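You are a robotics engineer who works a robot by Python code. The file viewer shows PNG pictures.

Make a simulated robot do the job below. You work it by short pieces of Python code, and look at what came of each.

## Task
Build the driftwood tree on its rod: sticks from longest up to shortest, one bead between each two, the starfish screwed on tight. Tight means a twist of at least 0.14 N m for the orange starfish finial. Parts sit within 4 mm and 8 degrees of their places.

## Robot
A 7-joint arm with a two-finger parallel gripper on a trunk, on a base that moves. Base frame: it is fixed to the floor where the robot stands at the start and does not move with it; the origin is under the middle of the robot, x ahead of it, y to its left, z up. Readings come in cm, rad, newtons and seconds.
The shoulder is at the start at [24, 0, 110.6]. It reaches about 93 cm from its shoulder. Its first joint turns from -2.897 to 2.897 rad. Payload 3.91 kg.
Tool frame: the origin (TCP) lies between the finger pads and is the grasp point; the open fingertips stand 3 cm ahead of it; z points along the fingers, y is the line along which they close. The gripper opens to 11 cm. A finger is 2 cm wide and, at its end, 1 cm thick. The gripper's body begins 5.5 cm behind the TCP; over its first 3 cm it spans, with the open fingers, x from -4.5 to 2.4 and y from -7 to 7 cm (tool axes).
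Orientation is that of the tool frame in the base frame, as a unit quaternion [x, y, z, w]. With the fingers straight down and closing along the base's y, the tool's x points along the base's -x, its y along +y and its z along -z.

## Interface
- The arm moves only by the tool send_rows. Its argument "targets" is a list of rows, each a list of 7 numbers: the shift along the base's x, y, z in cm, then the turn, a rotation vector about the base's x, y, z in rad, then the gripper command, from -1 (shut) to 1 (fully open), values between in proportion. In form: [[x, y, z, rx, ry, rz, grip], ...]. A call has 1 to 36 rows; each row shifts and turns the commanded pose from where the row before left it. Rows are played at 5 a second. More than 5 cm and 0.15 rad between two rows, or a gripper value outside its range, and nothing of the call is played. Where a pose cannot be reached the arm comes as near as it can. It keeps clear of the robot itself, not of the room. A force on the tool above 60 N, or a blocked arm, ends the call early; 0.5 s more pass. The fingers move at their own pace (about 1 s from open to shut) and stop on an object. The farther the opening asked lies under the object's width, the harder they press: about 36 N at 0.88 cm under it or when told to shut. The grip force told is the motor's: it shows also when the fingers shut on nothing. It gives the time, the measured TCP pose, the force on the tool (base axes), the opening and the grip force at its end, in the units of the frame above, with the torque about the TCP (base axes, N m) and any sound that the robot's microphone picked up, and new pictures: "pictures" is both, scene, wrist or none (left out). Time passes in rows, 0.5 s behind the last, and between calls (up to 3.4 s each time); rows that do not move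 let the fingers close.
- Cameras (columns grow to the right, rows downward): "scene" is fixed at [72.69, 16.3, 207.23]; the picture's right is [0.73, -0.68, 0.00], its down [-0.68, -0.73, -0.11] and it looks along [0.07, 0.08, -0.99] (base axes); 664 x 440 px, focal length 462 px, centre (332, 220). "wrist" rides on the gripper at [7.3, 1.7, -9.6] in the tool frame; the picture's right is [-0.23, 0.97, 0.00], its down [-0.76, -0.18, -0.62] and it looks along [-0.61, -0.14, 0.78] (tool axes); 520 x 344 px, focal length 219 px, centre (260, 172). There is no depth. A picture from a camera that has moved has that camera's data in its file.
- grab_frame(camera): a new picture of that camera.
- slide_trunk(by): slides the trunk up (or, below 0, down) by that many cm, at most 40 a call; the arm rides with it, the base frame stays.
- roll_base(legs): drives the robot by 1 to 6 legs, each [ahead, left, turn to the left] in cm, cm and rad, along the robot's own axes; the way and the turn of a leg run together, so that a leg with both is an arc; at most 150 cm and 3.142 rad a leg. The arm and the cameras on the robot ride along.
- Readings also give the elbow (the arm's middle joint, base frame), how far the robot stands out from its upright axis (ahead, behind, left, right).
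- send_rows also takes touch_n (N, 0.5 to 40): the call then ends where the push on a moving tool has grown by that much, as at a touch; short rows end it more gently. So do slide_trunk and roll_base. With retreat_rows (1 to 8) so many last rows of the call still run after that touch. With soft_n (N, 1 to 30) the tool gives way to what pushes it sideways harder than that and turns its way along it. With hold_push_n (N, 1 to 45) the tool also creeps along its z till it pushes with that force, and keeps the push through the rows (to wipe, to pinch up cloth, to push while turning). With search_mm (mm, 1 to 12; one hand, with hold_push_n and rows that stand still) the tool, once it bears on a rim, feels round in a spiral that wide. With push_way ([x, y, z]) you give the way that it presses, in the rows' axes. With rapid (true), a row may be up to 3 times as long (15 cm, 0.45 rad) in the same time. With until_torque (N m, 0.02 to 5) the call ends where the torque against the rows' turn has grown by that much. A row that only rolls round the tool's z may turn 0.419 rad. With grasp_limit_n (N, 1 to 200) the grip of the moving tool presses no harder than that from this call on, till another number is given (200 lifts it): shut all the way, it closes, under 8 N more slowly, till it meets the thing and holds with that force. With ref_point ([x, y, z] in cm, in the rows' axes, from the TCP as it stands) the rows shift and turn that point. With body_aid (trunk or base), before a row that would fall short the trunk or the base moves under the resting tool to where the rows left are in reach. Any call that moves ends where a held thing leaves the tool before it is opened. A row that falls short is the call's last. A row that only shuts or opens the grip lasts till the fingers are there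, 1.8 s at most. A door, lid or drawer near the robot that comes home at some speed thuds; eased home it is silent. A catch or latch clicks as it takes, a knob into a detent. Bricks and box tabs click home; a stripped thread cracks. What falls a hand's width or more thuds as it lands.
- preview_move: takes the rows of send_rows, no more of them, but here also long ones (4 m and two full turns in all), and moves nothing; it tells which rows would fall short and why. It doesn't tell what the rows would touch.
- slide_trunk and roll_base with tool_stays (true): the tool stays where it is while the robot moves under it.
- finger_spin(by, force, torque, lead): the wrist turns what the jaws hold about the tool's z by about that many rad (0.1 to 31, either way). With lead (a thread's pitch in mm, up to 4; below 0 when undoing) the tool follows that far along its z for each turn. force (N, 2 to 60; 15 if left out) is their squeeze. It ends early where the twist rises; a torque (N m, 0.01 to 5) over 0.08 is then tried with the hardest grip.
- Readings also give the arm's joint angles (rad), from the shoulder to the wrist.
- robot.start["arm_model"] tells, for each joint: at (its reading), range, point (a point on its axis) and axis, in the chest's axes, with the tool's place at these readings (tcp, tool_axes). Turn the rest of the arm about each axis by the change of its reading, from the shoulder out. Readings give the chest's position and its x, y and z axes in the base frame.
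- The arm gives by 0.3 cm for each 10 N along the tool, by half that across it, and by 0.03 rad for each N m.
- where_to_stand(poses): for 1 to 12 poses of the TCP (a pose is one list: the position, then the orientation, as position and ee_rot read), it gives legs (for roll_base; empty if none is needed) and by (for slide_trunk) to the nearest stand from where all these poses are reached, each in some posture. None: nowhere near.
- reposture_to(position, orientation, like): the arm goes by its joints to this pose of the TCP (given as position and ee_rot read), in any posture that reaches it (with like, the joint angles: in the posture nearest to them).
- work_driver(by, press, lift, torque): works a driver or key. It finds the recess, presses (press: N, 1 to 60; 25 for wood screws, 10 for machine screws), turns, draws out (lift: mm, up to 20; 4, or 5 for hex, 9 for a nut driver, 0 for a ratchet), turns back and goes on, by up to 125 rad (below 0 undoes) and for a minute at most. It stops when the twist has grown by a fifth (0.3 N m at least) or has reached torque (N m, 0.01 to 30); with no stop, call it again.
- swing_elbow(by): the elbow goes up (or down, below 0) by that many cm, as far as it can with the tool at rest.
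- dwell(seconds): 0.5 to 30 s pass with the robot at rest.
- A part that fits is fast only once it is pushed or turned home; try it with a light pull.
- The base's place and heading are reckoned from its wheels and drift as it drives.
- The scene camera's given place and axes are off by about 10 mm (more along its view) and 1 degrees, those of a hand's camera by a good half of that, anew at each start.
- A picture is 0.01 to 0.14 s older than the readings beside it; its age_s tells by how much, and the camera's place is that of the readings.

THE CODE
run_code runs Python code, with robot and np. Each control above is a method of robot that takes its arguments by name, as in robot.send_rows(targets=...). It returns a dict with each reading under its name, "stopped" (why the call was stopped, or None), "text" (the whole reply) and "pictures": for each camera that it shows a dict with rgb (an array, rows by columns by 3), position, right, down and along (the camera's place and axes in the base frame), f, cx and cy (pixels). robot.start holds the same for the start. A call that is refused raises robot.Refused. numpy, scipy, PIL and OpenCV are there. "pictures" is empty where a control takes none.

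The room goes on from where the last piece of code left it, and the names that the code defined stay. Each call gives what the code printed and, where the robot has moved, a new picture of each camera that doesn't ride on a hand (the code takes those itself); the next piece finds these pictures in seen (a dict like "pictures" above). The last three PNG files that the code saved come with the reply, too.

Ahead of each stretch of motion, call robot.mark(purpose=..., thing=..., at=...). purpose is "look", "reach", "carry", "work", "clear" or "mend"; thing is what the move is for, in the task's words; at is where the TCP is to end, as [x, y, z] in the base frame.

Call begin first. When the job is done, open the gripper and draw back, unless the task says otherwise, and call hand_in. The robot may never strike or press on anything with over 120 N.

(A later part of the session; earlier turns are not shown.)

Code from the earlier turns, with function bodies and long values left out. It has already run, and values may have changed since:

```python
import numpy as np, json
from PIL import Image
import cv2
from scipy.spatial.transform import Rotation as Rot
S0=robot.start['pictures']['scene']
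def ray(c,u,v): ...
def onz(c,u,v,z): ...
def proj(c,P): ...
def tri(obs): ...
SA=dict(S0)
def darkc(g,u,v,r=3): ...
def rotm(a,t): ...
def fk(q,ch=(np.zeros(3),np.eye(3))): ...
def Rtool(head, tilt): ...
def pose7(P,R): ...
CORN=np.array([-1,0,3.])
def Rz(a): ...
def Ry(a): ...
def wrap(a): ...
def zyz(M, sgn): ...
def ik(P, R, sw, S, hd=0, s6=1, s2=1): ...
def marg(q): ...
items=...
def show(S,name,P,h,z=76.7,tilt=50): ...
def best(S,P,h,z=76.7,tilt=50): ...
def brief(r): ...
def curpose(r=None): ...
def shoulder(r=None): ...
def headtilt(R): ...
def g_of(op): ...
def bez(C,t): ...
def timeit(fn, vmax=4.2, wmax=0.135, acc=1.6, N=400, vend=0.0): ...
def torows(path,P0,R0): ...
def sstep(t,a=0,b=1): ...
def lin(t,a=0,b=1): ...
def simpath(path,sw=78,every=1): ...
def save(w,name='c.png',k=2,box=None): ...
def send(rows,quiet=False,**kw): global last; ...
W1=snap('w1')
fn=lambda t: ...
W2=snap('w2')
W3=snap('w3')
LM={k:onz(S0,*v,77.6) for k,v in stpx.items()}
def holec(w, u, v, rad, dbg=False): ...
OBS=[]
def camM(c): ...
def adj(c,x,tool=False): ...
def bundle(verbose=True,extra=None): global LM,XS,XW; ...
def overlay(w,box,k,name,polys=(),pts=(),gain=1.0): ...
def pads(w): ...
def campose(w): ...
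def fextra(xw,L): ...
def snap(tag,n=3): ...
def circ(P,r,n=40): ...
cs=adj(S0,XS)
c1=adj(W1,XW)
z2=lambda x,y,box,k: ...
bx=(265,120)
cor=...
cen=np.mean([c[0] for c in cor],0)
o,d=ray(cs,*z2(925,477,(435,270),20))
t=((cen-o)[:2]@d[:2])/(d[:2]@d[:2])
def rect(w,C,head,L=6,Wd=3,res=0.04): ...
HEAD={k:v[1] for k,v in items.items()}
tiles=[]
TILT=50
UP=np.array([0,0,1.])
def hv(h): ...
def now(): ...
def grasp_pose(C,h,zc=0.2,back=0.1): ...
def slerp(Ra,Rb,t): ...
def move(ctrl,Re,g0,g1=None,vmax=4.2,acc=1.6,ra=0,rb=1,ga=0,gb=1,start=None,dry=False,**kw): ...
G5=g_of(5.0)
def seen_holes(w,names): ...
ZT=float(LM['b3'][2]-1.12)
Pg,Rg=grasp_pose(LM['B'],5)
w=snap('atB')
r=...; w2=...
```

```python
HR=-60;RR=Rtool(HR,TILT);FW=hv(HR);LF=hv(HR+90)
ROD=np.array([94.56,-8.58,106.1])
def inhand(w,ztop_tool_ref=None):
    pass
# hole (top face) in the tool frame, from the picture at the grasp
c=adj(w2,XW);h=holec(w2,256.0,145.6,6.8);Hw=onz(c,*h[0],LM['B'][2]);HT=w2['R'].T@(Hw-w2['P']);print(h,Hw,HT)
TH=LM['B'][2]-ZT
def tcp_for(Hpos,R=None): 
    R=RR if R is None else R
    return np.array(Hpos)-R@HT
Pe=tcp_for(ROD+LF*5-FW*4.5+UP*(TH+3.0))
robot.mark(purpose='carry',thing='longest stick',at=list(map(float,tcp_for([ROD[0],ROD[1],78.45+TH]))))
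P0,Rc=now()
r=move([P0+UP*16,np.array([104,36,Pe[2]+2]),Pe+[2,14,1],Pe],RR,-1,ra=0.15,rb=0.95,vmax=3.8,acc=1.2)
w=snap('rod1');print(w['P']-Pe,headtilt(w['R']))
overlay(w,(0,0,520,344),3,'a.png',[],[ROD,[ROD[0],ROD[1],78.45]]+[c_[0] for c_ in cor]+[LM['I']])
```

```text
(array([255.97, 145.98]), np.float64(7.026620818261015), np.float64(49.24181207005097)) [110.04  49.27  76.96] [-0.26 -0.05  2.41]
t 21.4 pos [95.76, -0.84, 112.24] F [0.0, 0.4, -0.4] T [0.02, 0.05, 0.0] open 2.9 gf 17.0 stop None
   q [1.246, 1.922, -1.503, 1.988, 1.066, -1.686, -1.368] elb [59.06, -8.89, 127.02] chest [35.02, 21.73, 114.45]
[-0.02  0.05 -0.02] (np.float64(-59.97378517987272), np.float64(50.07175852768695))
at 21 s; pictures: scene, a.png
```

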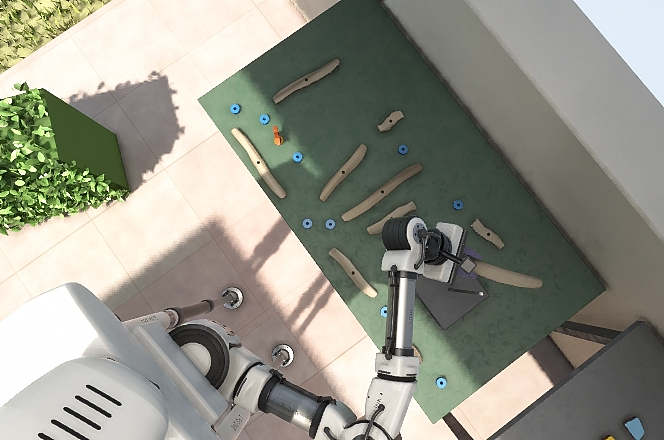

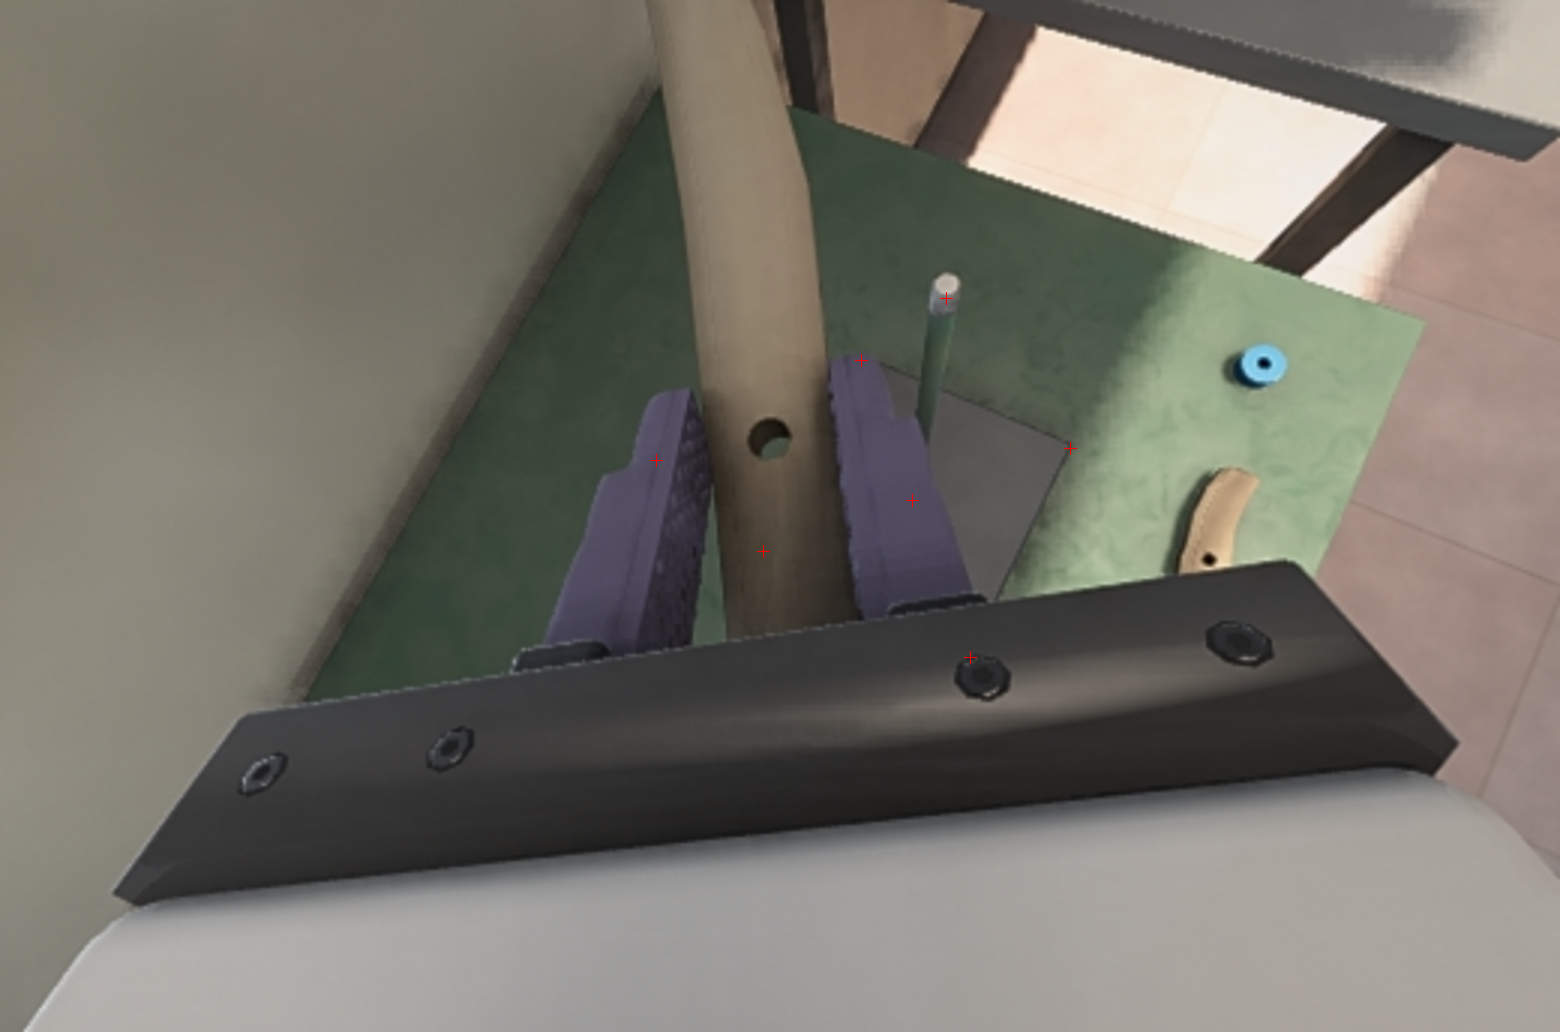

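```python
WR1=w
seen_holes(w,['b8','J'])
save(w,'a.png',24,(295,82,335,152))
save(w,'b.png',24,(241,131,271,161))
c=adj(w,XW);print(proj(c,cor[3][0]),proj(c,ROD))
```

```text
b8 [420.93 120.63] pred err [-0.35 -1.12] dia 0.87 contrast 166
J [402.48 186.03] pred err [ 0.01 -0.85] dia 0.85 contrast 150
[356.25 148.96] [315.03  99.1 ]
at 21 s; pictures: a.png, b.png
```

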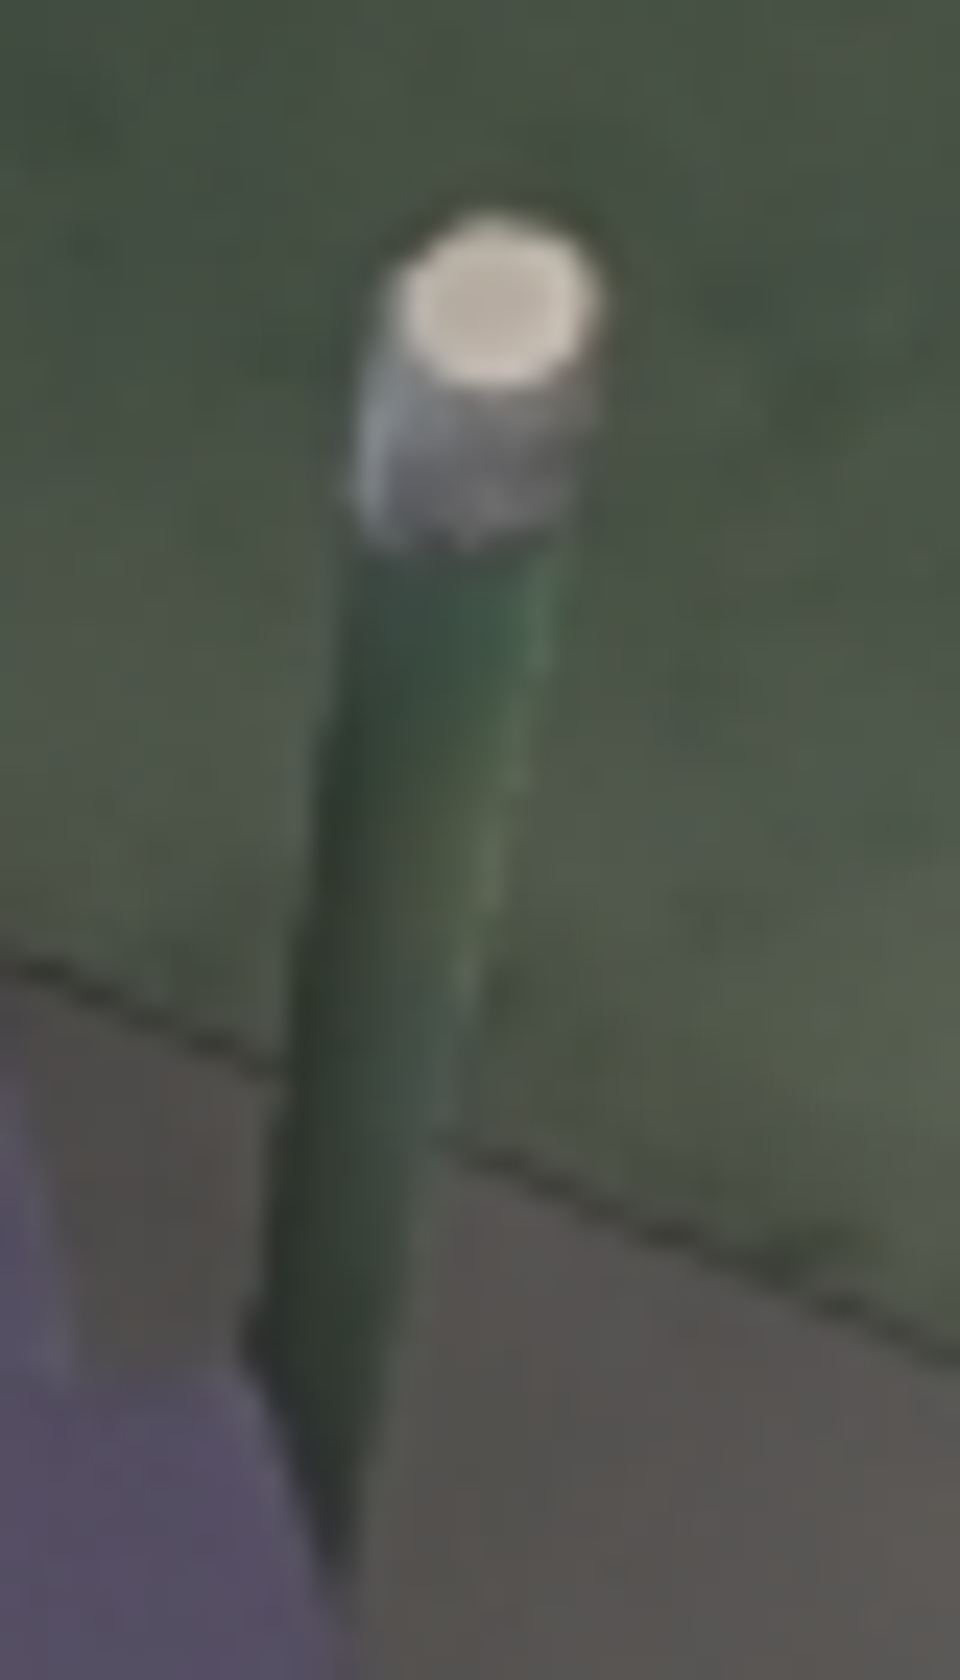

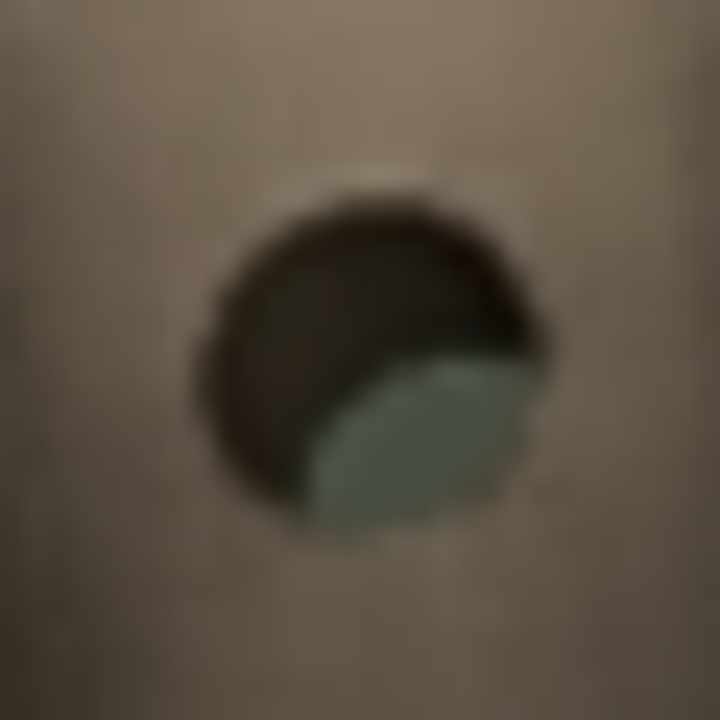

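```python
bundle(False,fextra);print(XW[:3],np.degrees(XW[3:6]),XW[6],LM['B'],LM['b8'])
cs=adj(S0,XS);c=adj(WR1,XW);c1=adj(W1,XW)
tipS=z2(925,477,(435,270),20);tip1=z2(497,302,(295,82),24)
P,e=tri([(cs,*tipS),(c,*tip1)]);print(P,e)
dep=(P-c['position'])@c['along'];print('depth',dep,'tip dia',200/24*dep/c['f'],'rod dia',235/24*(dep+1)/c['f'])
for z in (106,106.5,107): print(onz(c,*tip1,z),onz(cs,*tipS,z))
print('rod foot',tri([(cs,*z2(297,387,(435,270),20)),(c1,*z2(490,540,bx,12))]))
for w_,n,uv in OBS[-8:]: print(w_['tag'],n,(proj(adj(w_,XW),LM[n])-uv).round(1),end='; ')
ROD=P.copy()
overlay(WR1,(295,82,335,152),16,'a.png',[circ(ROD,0.3),circ(ROD-UP*1.0,0.375),circ(ROD-UP*5,0.375),circ(ROD-UP*10,0.375),circ(ROD-UP*15,0.375)],gain=1.8)
Hw=WR1['P']+WR1['R']@HT
overlay(WR1,(241,131,271,161),24,'b.png',[circ(Hw,0.45),circ(Hw-UP*TH,0.45)],gain=2)
```

```text
[0.11 0.2  0.07] [-0.19  0.59 -0.42] -0.003951284891936155 [110.02  49.13  76.98] [ 75.65 -25.77  76.84]
[ 94.46  -8.37 107.15] [array([ 0.6, -0.2]), array([1.2, 1. ])]
depth 17.46509634876048 tip dia 0.6666050668443093 rod dia 0.8281081698356999
[ 94.71  -9.08 106.  ] [ 94.58  -8.61 106.  ]
[ 94.65  -8.79 106.5 ] [ 94.47  -8.49 106.5 ]
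[ 94.6   -8.51 107.  ] [ 94.37  -8.36 107.  ]
rod foot (array([94.74, -8.58, 78.67]), [array([-0.2, -0.1]), array([-0.1,  0.1])])
w3 F [-0.1 -0.1]; w3 G [ 0. -0.]; preB A [ 0.1 -0.1]; preB B [-0.1 -0.6]; preB C [ 0.1 -0.2]; atB B [0.3 0.4]; rod1 b8 [0.2 0.5]; rod1 J [-0.   0.4];
at 21 s; pictures: a.png, b.png
```

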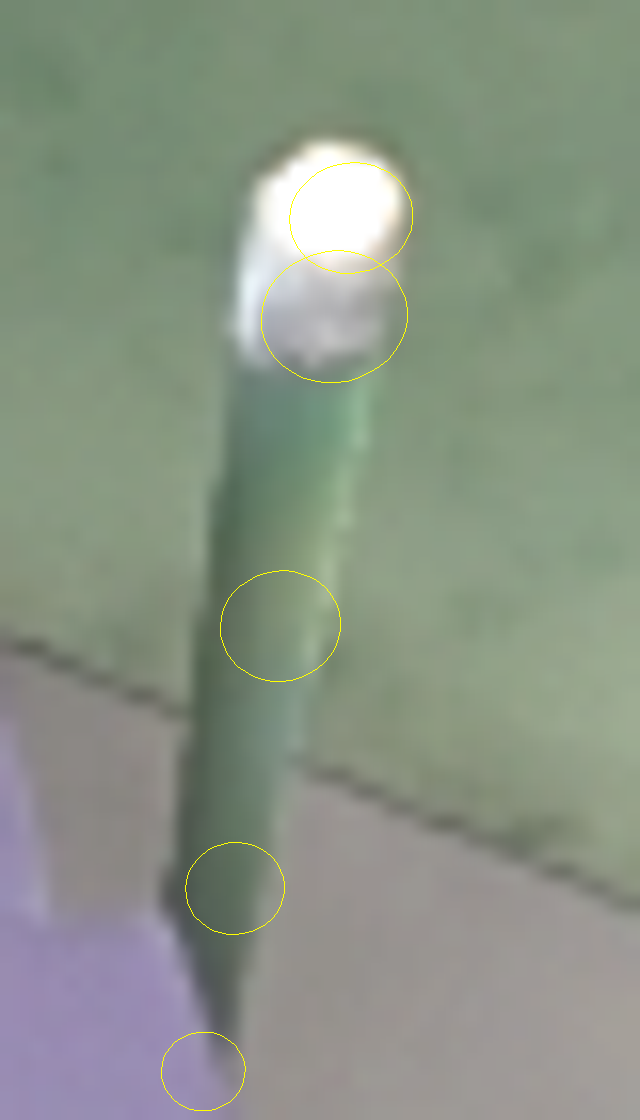

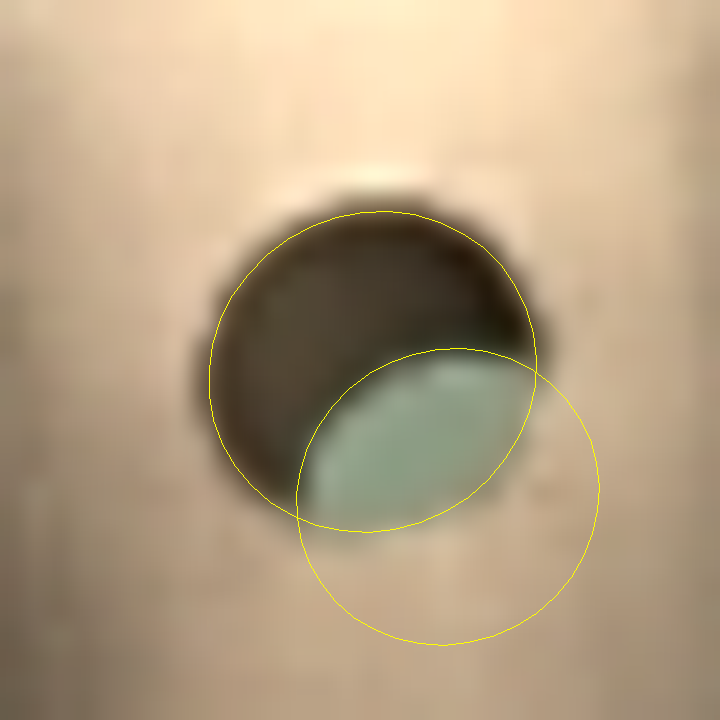

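```python
ROD=np.array([94.61,-8.54,106.95])
Pe=tcp_for(ROD+UP*(TH+0.6));P0,Rc=now()
r=move([Pe+UP*1.3+(P0-Pe)*[0.3,0.3,0],Pe+UP*1.0,Pe],RR,-1,vmax=1.5,acc=0.7)
w=snap('over1',8);print(w['P']-Pe,headtilt(w['R']))
def holeview(w,name='a.png',gain=2.2,rod=None):
    Hw=w['P']+w['R']@HT;uv=proj(adj(w,XW),Hw);u,v=int(round(uv[0])),int(round(uv[1]));box=(u-14,v-14,u+15,v+15)
    rod=ROD if rod is None else rod
    overlay(w,box,24,'t1.png',[],gain=gain);overlay(w,box,24,'t2.png',[circ(Hw,0.46),circ(Hw-UP*TH,0.46),circ(rod,0.32)],gain=gain)
    Image.fromarray(np.hstack([np.array(Image.open('t1.png')),np.array(Image.open('t2.png'))])).save(name)
    import os;os.remove('t1.png');os.remove('t2.png')
    print('hole bottom - tip',Hw-UP*TH-rod,'box',box)
holeview(w);save(w,'b.png',2)
```

```text
t 23.2 pos [93.73, -7.15, 110.74] F [0.6, 0.1, -0.7] T [0.01, 0.02, 0.0] open 2.9 gf 17.3 stop None
   q [1.398, 1.876, -1.511, 2.004, 1.004, -1.587, -1.461] elb [54.19, -11.72, 125.5] chest [35.03, 21.73, 114.45]
[-0.02 -0.2   0.03] (np.float64(-59.967104157490894), np.float64(50.01028209959701))
hole bottom - tip [-0.02 -0.2   0.63] box (242, 132, 271, 161)
at 23 s; pictures: scene, a.png, b.png
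```

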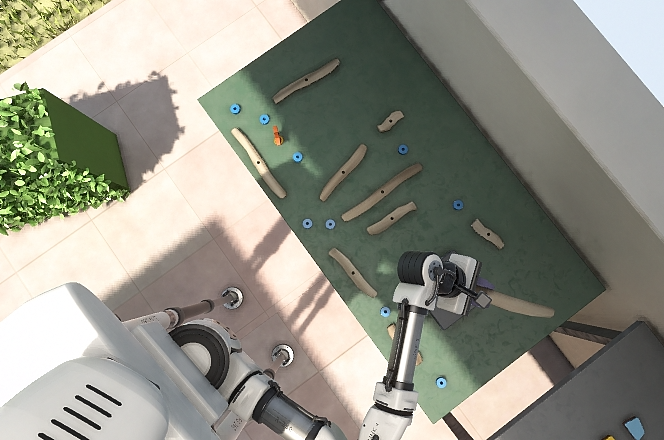

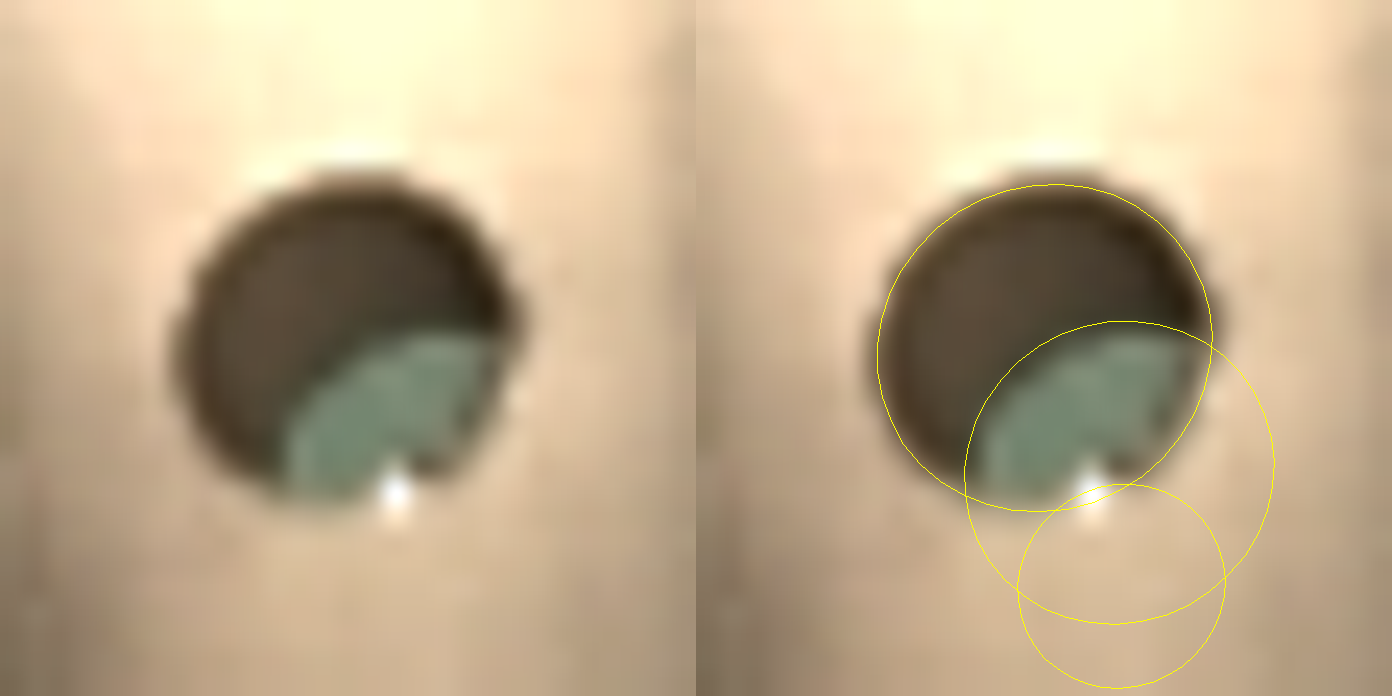

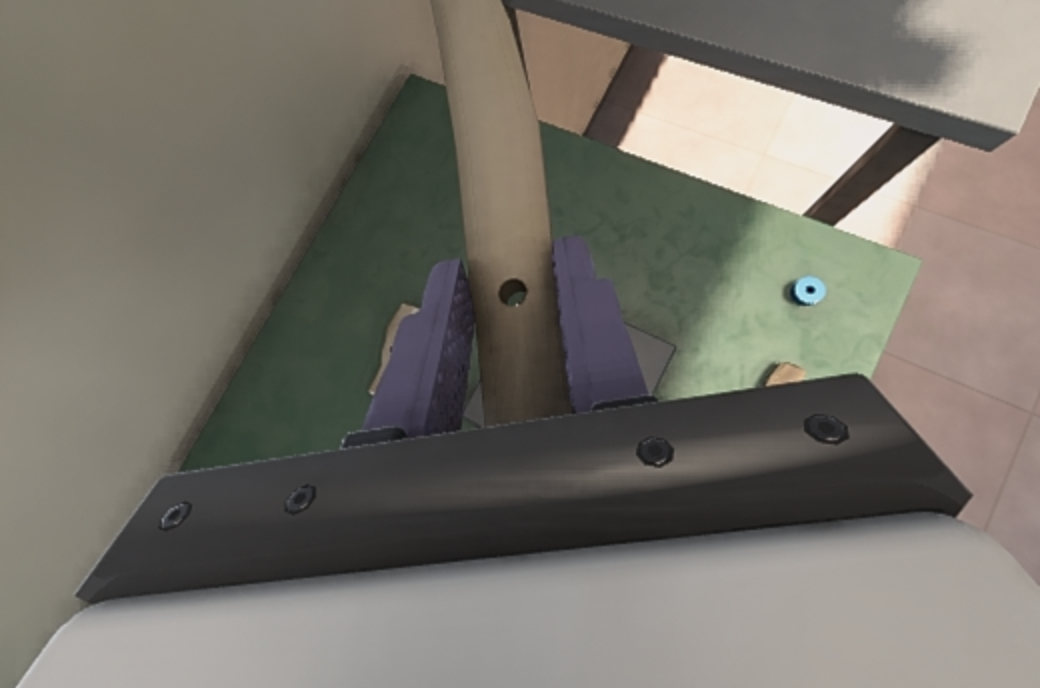

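```python
P0,Rc=now();d=tcp_for(ROD+UP*(TH+0.15),Rc)-P0;print(d)
r=send([[d[0],d[1],d[2]*0.4,0,0,0,-1],[0,0,d[2]*0.6,0,0,0,-1]],touch_n=2.5)
w=snap('over2',8);print(w['P']-P0,headtilt(w['R']));holeview(w)
```

```text
[ 0.02  0.2  -0.48]
t 24.0 pos [93.76, -7.08, 110.16] F [-0.1, 0.0, -0.6] T [0.02, -0.03, 0.01] open 2.9 gf 17.4 stop None
   q [1.395, 1.871, -1.52, 2.009, 0.997, -1.588, -1.452] elb [54.62, -11.56, 125.29] chest [35.03, 21.72, 114.45]
[ 0.08  0.16 -0.46] (np.float64(-60.03785135786666), np.float64(49.9036620100712))
hole bottom - tip [ 0.05 -0.04  0.16] box (242, 132, 271, 161)
at 24 s; pictures: scene, a.png
```

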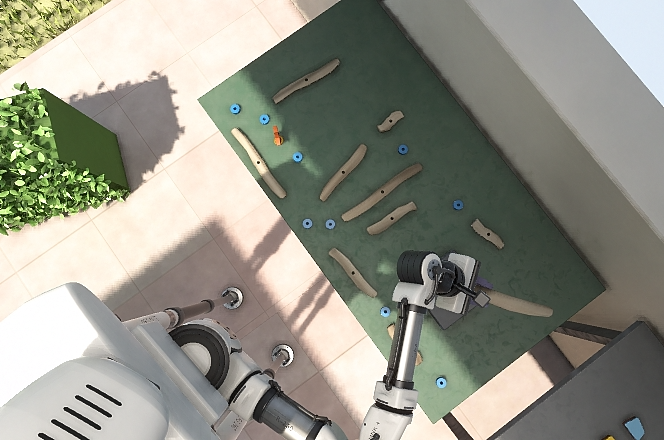

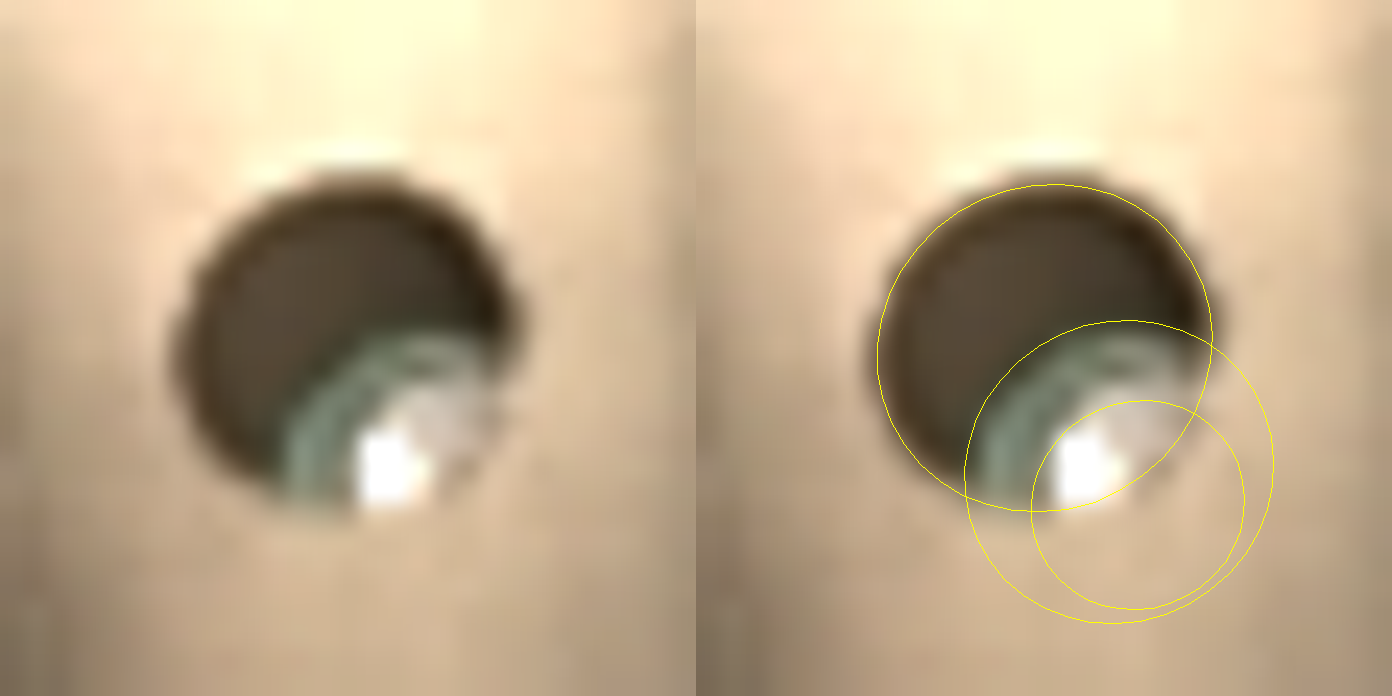

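```python
d=-LF*0.07
rows=[[d[0],d[1],-0.05,0,0,0,-1]]+[[0,0,-0.2,0,0,0,-1]]*4+[[0,0,-0.35,0,0,0,-1]]*5+[[0,0,0,0,0,0,-1]]*3
P0,Rc=now()
r=send(rows,touch_n=3);print(r.get('mean force'))
w=snap('on1',5);print(w['P']-P0,headtilt(w['R']));holeview(w,gain=1.5)
```

```text
t 25.4 pos [93.6, -7.08, 109.94] F [0.3, 0.0, 0.8] T [-0.02, 0.0, 0.0] open 2.9 gf 17.9 stop stopped in row 5: the force on the tool changed by as much as was asked; the commanded pose now lies on the row's line, as far along as the tool got
   q [1.395, 1.868, -1.524, 2.012, 0.991, -1.59, -1.447] elb [54.49, -11.37, 125.1] chest [35.02, 21.73, 114.45]
None
[-0.18  0.12 -0.28] (np.float64(-60.083703337551924), np.float64(49.95108848126814))
hole bottom - tip [-0.13  0.07 -0.11] box (242, 132, 271, 161)
at 25 s; pictures: scene, a.png
```

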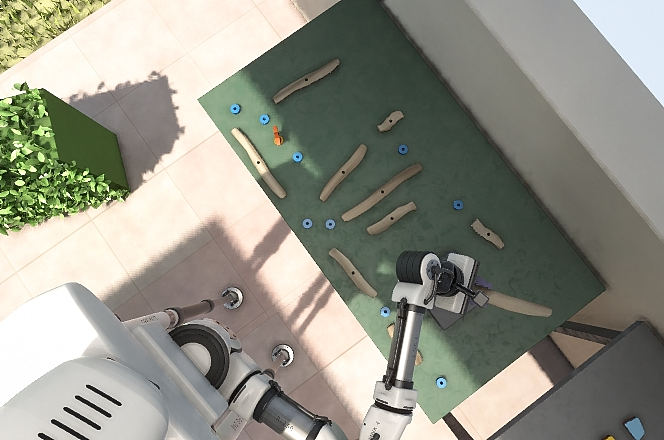

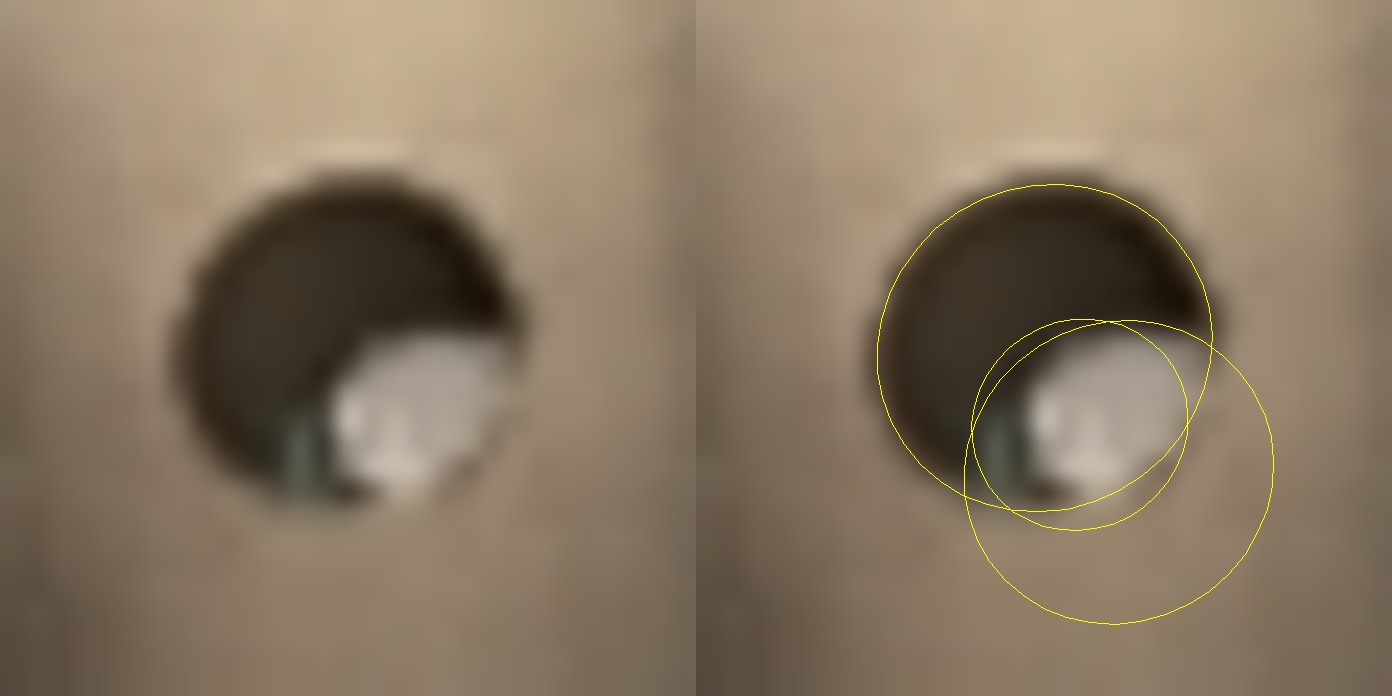

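```python
d=FW*0.19
rows=[[d[0],d[1],0,0,0,0,-1],[0,0,0,0,0,0,-1]]+[[0,0,-0.15,0,0,0,-1]]*4+[[0,0,-0.35,0,0,0,-1]]*5+[[0,0,0,0,0,0,-1]]*3
P0,Rc=now()
r=send(rows,touch_n=3.5);print(r.get('mean force'))
w=snap('on2',5);print(w['P']-P0,headtilt(w['R']));holeview(w,gain=1.5)
```

```text
t 27.9 pos [93.77, -7.37, 108.83] F [0.0, 0.4, -0.1] T [0.01, 0.02, 0.02] open 2.89 gf 17.8 stop stopped in row 10: the force on the tool changed by as much as was asked; the commanded pose now lies on the row's line, as far along as the tool got
   q [1.393, 1.848, -1.545, 2.014, 0.967, -1.581, -1.44] elb [54.73, -11.57, 124.45] chest [35.01, 21.73, 114.45]
None
[ 0.18 -0.3  -1.17] (np.float64(-60.00148957450352), np.float64(50.00310334463248))
hole bottom - tip [ 0.05 -0.23 -1.28] box (242, 132, 271, 161)
at 28 s; pictures: scene, a.png
```

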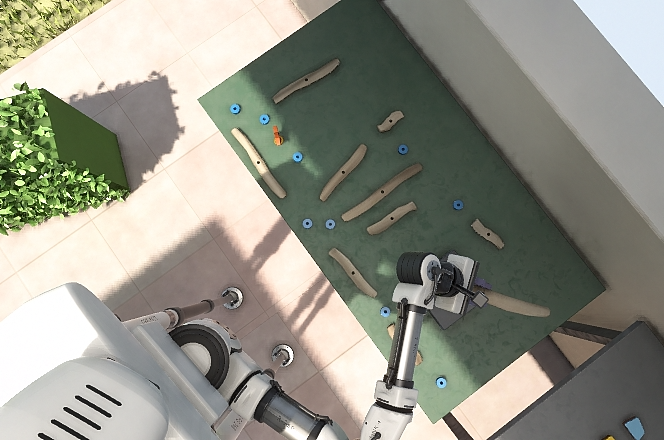

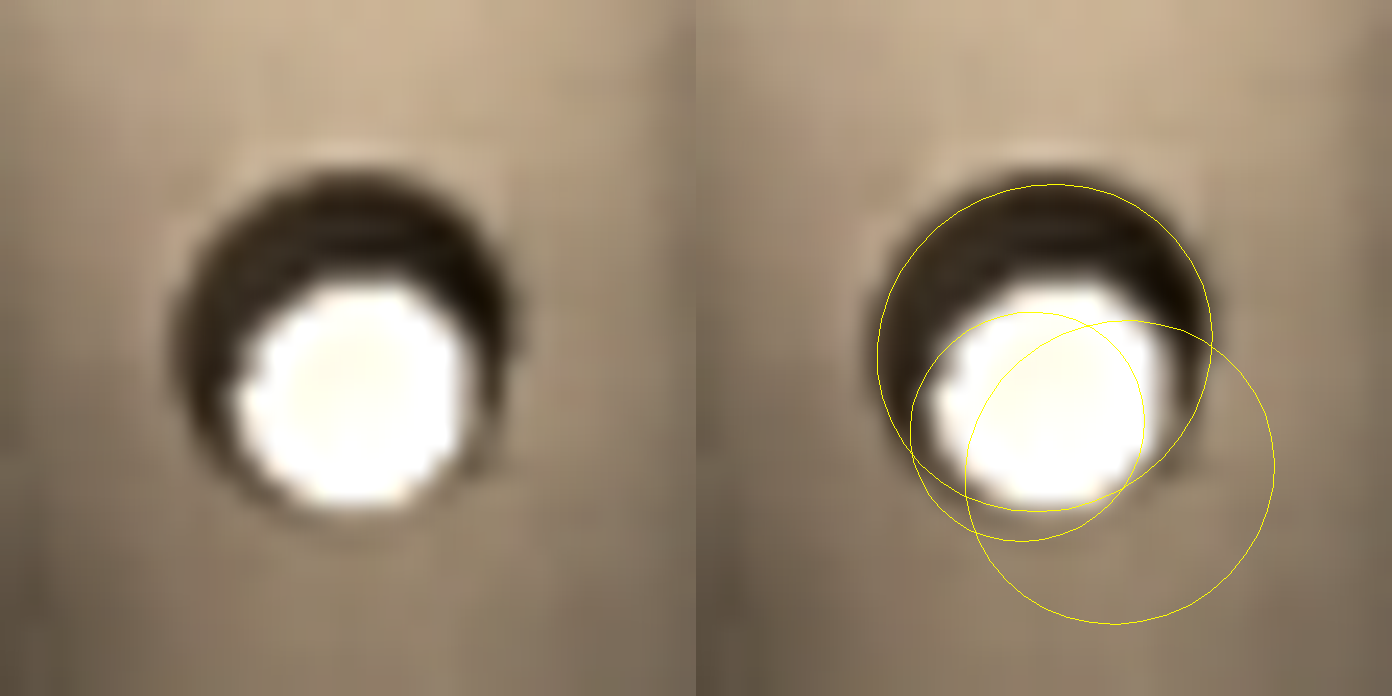

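```python
c=adj(w,XW);print(onz(c,242+355/24-0.5,132+395/24-0.5,106.8))
d=-FW*0.10
rows=[[d[0],d[1],-0.1,0,0,0,-1]]+[[0,0,-0.3,0,0,0,-1]]*2+[[0,0,-0.5,0,0,0,-1]]*14+[[0,0,0,0,0,0,-1]]*3
P0,Rc=now()
r=send(rows,touch_n=8);print(r.get('mean force'))
w=snap('on3',3);print(w['P']-P0,headtilt(w['R']));print('hole',w['P']+w['R']@HT)
overlay(w,(160,0,360,230),5,'a.png',[circ(ROD*[1,1,0]+UP*106.8,0.32)])
```

```text
[ 94.62  -8.68 106.8 ]
t 32.1 pos [93.7, -7.19, 100.93] F [-1.1, -0.6, -0.4] T [-0.04, -0.01, 0.02] open 2.89 gf 17.5 stop None
   q [1.37, 1.745, -1.688, 2.039, 0.813, -1.552, -1.349] elb [55.46, -12.41, 120.32] chest [35.03, 21.73, 114.45]
[0.61, -0.76, -0.01]
[-0.03  0.26 -7.75] (np.float64(-59.92654463635847), np.float64(49.95191805921166))
hole [94.63 -8.51 99.15]
at 32 s; pictures: scene, a.png
```

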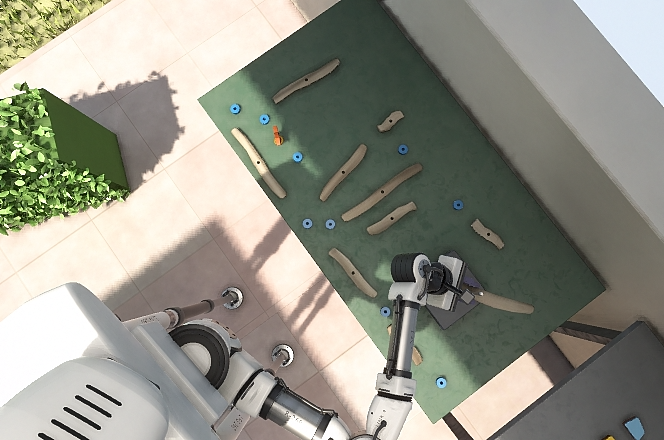

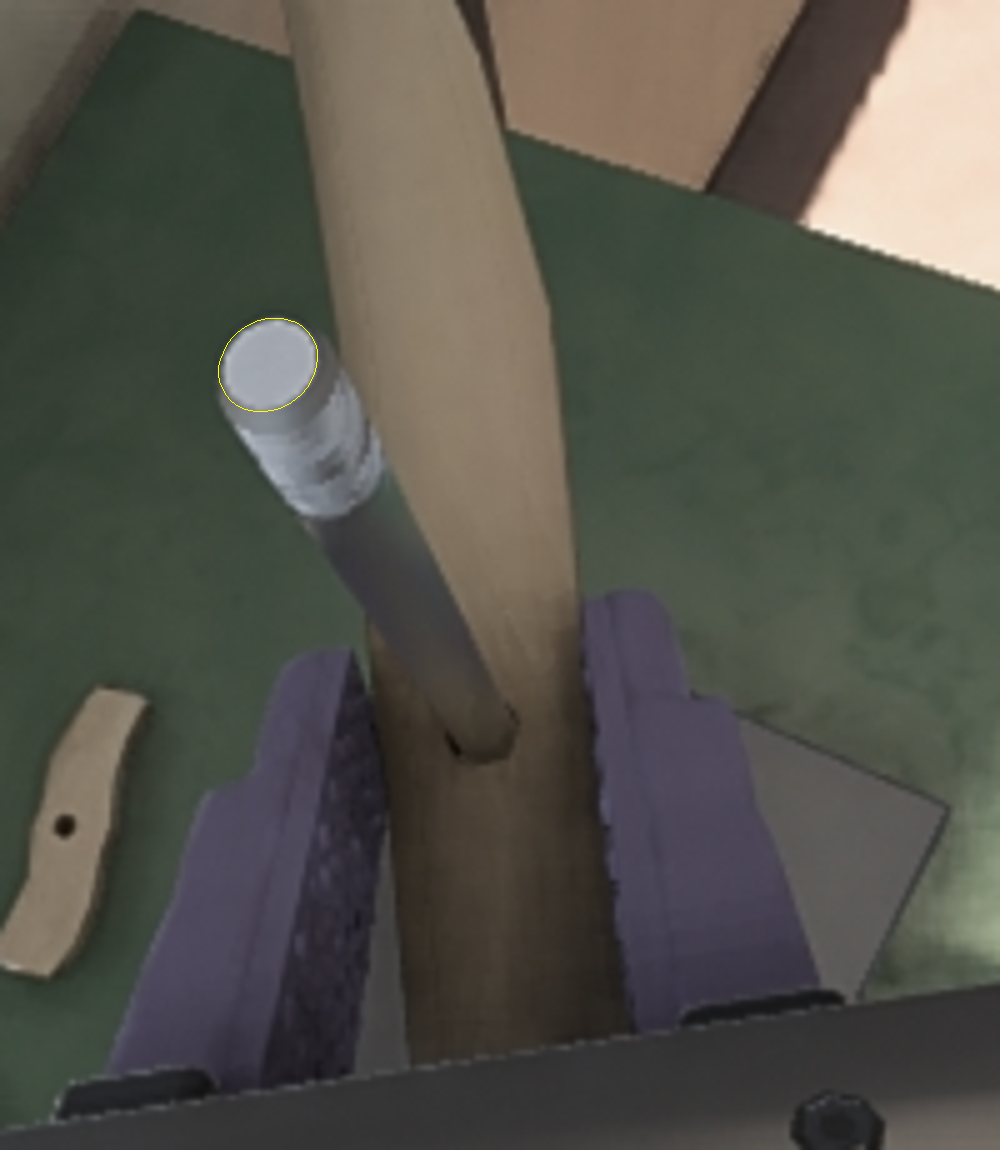

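```python
ROD=np.array([94.62,-8.57,106.8])
P0,Rc=now();Hn=P0+Rc@HT;dz=(78.45+TH+0.9)-Hn[2];d=FW*0.05
n=12
rows=[[d[0]/n,d[1]/n,dz/n,0,0,0,-1]]*n+[[0,0,0,0,0,0,-1]]*2
r=send(rows,touch_n=8);print(r.get('mean force'))
P1,R1=now();print('hole',P1+R1@HT)
if r['stopped'] is None:
    r=send([[0,0,-0.2,0,0,0,-1]]*7,touch_n=3)
w=snap('down1',3);print(headtilt(w['R']));print('hole',w['P']+w['R']@HT)
save(w,'a.png',2)
```

```text
t 40.1 pos [93.71, -7.31, 82.39] F [0.3, 0.5, -0.4] T [-0.01, -0.04, -0.03] open 2.89 gf 17.5 stop None
   q [1.286, 1.496, -2.021, 1.901, 0.469, -1.433, -1.168] elb [58.11, -11.71, 110.47] chest [34.95, 21.65, 114.38]
[-0.28, 0.15, -0.62]
hole [94.5  -8.74 80.45]
t 41.6 pos [93.76, -7.21, 81.98] F [-0.6, -0.1, 0.7] T [-0.03, -0.06, -0.01] open 2.89 gf 17.3 stop stopped in row 5: the force on the tool changed by as much as was asked; the commanded pose now lies on the row's line, as far along as the tool got
   q [1.285, 1.491, -2.026, 1.895, 0.463, -1.431, -1.166] elb [58.14, -11.82, 109.76] chest [34.93, 21.65, 114.38]
(np.float64(-59.932329677923406), np.float64(50.1299253358337))
hole [94.74 -8.57 80.16]
at 42 s; pictures: scene, a.png
```

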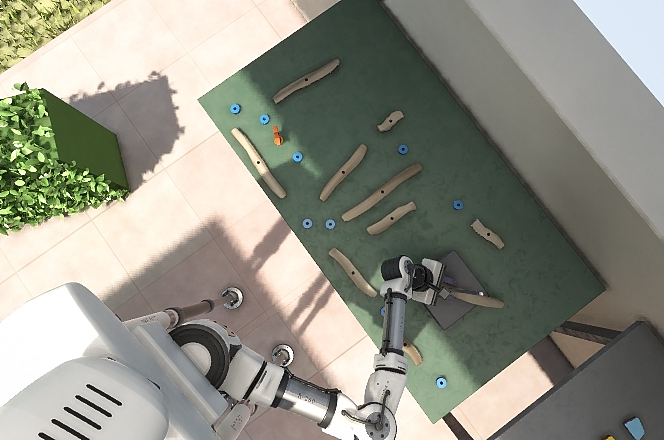

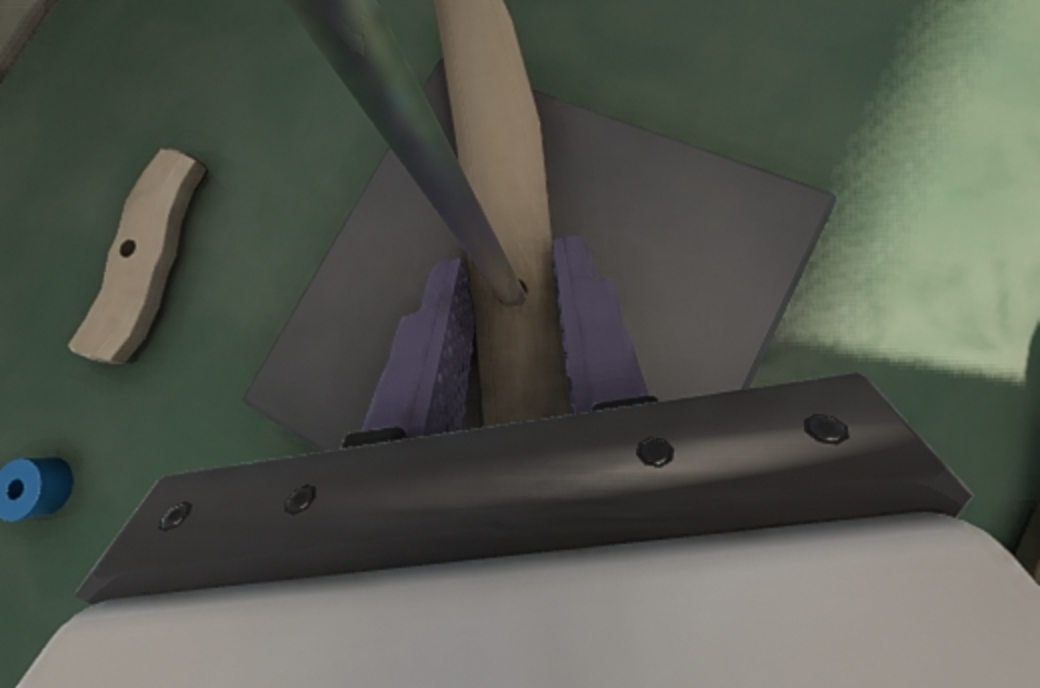

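```python
WD1=w
c=adj(w,XW);cs=adj(S0,XS);c1=adj(W1,XW)
def combo(files,name):
    import os
    ims=[np.array(Image.open(f)) for f in files];h=max(i.shape[0] for i in ims)
    Image.fromarray(np.hstack([np.pad(i,((0,h-i.shape[0]),(0,0),(0,0))) for i in ims])).save(name)
    for f in files: os.remove(f)
overlay(w,(400,85,430,115),20,'t1.png',[],[cor[3][0]],gain=2);overlay(w,(110,185,140,215),20,'t2.png',[],[cor[1][0]],gain=2);combo(['t1.png','t2.png'],'a.png')
for z in (78.45,78.7,78.9):
    A=onz(c,416,98,z);B=onz(c,121.5,199.5,z);print(z,A,B,np.linalg.norm(A-B),(A+B)/2)
print(np.linalg.norm(cor[3][0]-cor[1][0]),np.linalg.norm(cor[0][0]-cor[2][0]))
print(tri([(cs,*z2(722,748,(300,180),5)),(c1,*z2(118,264,bx,12)),(c,416,98)]))
print(tri([(cs,*z2(768,351,(300,180),5)),(c1,*z2(812,762,bx,12)),(c,121.5,199.5)]))
seen_holes(w,['I'])
```

```text
78.45 [ 86.1  -15.67  78.45] [103.64  -1.5   78.45] 22.550256897508635 [94.87 -8.58 78.45]
78.7 [ 86.18 -15.5   78.7 ] [103.43  -1.56  78.7 ] 22.176897481767135 [94.8  -8.53 78.7 ]
78.9 [ 86.24 -15.37  78.9 ] [103.26  -1.62  78.9 ] 21.878209949173915 [94.75 -8.49 78.9 ]
22.024320468405286 22.239849995989594
(array([ 86.07, -15.53,  78.51]), [array([0.1, 0. ]), array([-0.2,  0.2]), array([0.3, 1.4])])
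(array([103.12,  -1.56,  78.78]), [array([ 0.3, -0. ]), array([0.1, 0.5]), array([2.4, 1.4])])
I [ 63.37 123.75] pred err [-2.99 -0.52] dia 0.8 contrast 99
at 42 s; pictures: a.png
```

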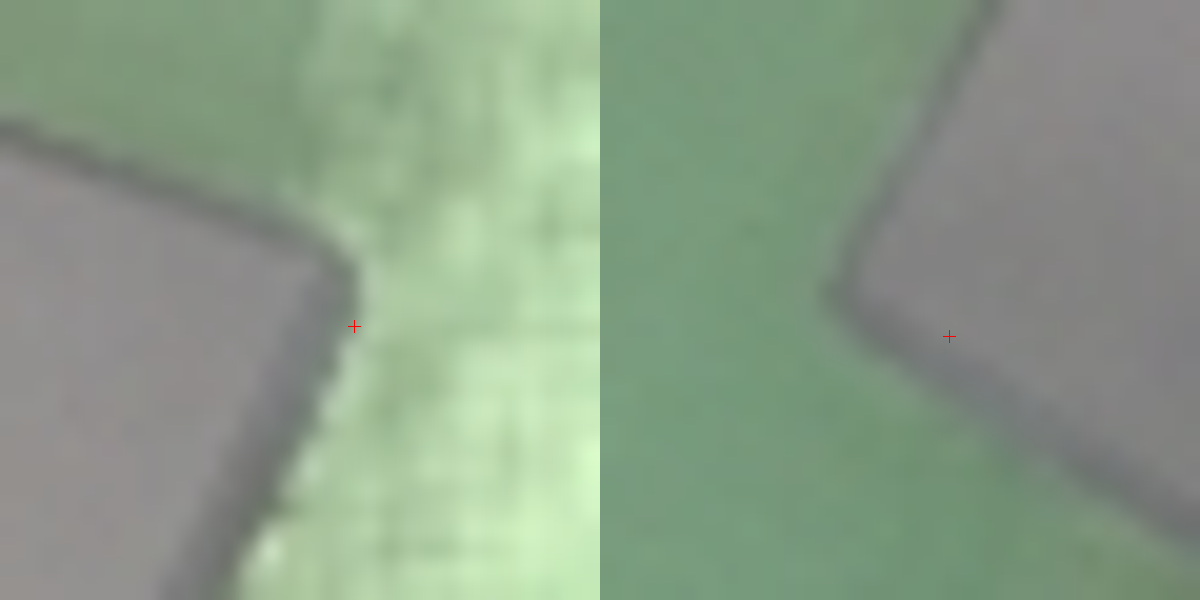

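```python
bundle(False,fextra);print(XW[:3],np.degrees(XW[3:6]),XW[6],LM['I'],LM['b6'])
for w_,n,uv in OBS[-9:]: print(w_['tag'],n,(proj(adj(w_,XW),LM[n])-uv).round(1),end='; ')
c=adj(w,XW);b=onz(c,7.5,244,LM['b6'][2]);print(b)
overlay(w,(0,222,46,268),16,'t1.png',[circ(b,1.4),circ(b-UP*1.4,1.4),circ(b,0.45)],gain=2)
overlay(w,(0,222,46,268),16,'t2.png',[],gain=2);combo(['t1.png','t2.png'],'a.png')
```

```text
[0.11 0.19 0.07] [-0.21  0.61 -0.43] -0.004417895039078181 [113.97  -5.2   77.26] [113.62   6.6   76.87]
w3 F [-0.1 -0.1]; w3 G [ 0.1 -0. ]; preB A [ 0.1 -0.1]; preB B [-0.1 -0.5]; preB C [ 0.2 -0.2]; atB B [0.3 0.4]; rod1 b8 [0.1 0.5]; rod1 J [-0.1  0.4]; down1 I [0.2 0. ]; [113.81   6.67  76.87]
at 42 s; pictures: a.png
```

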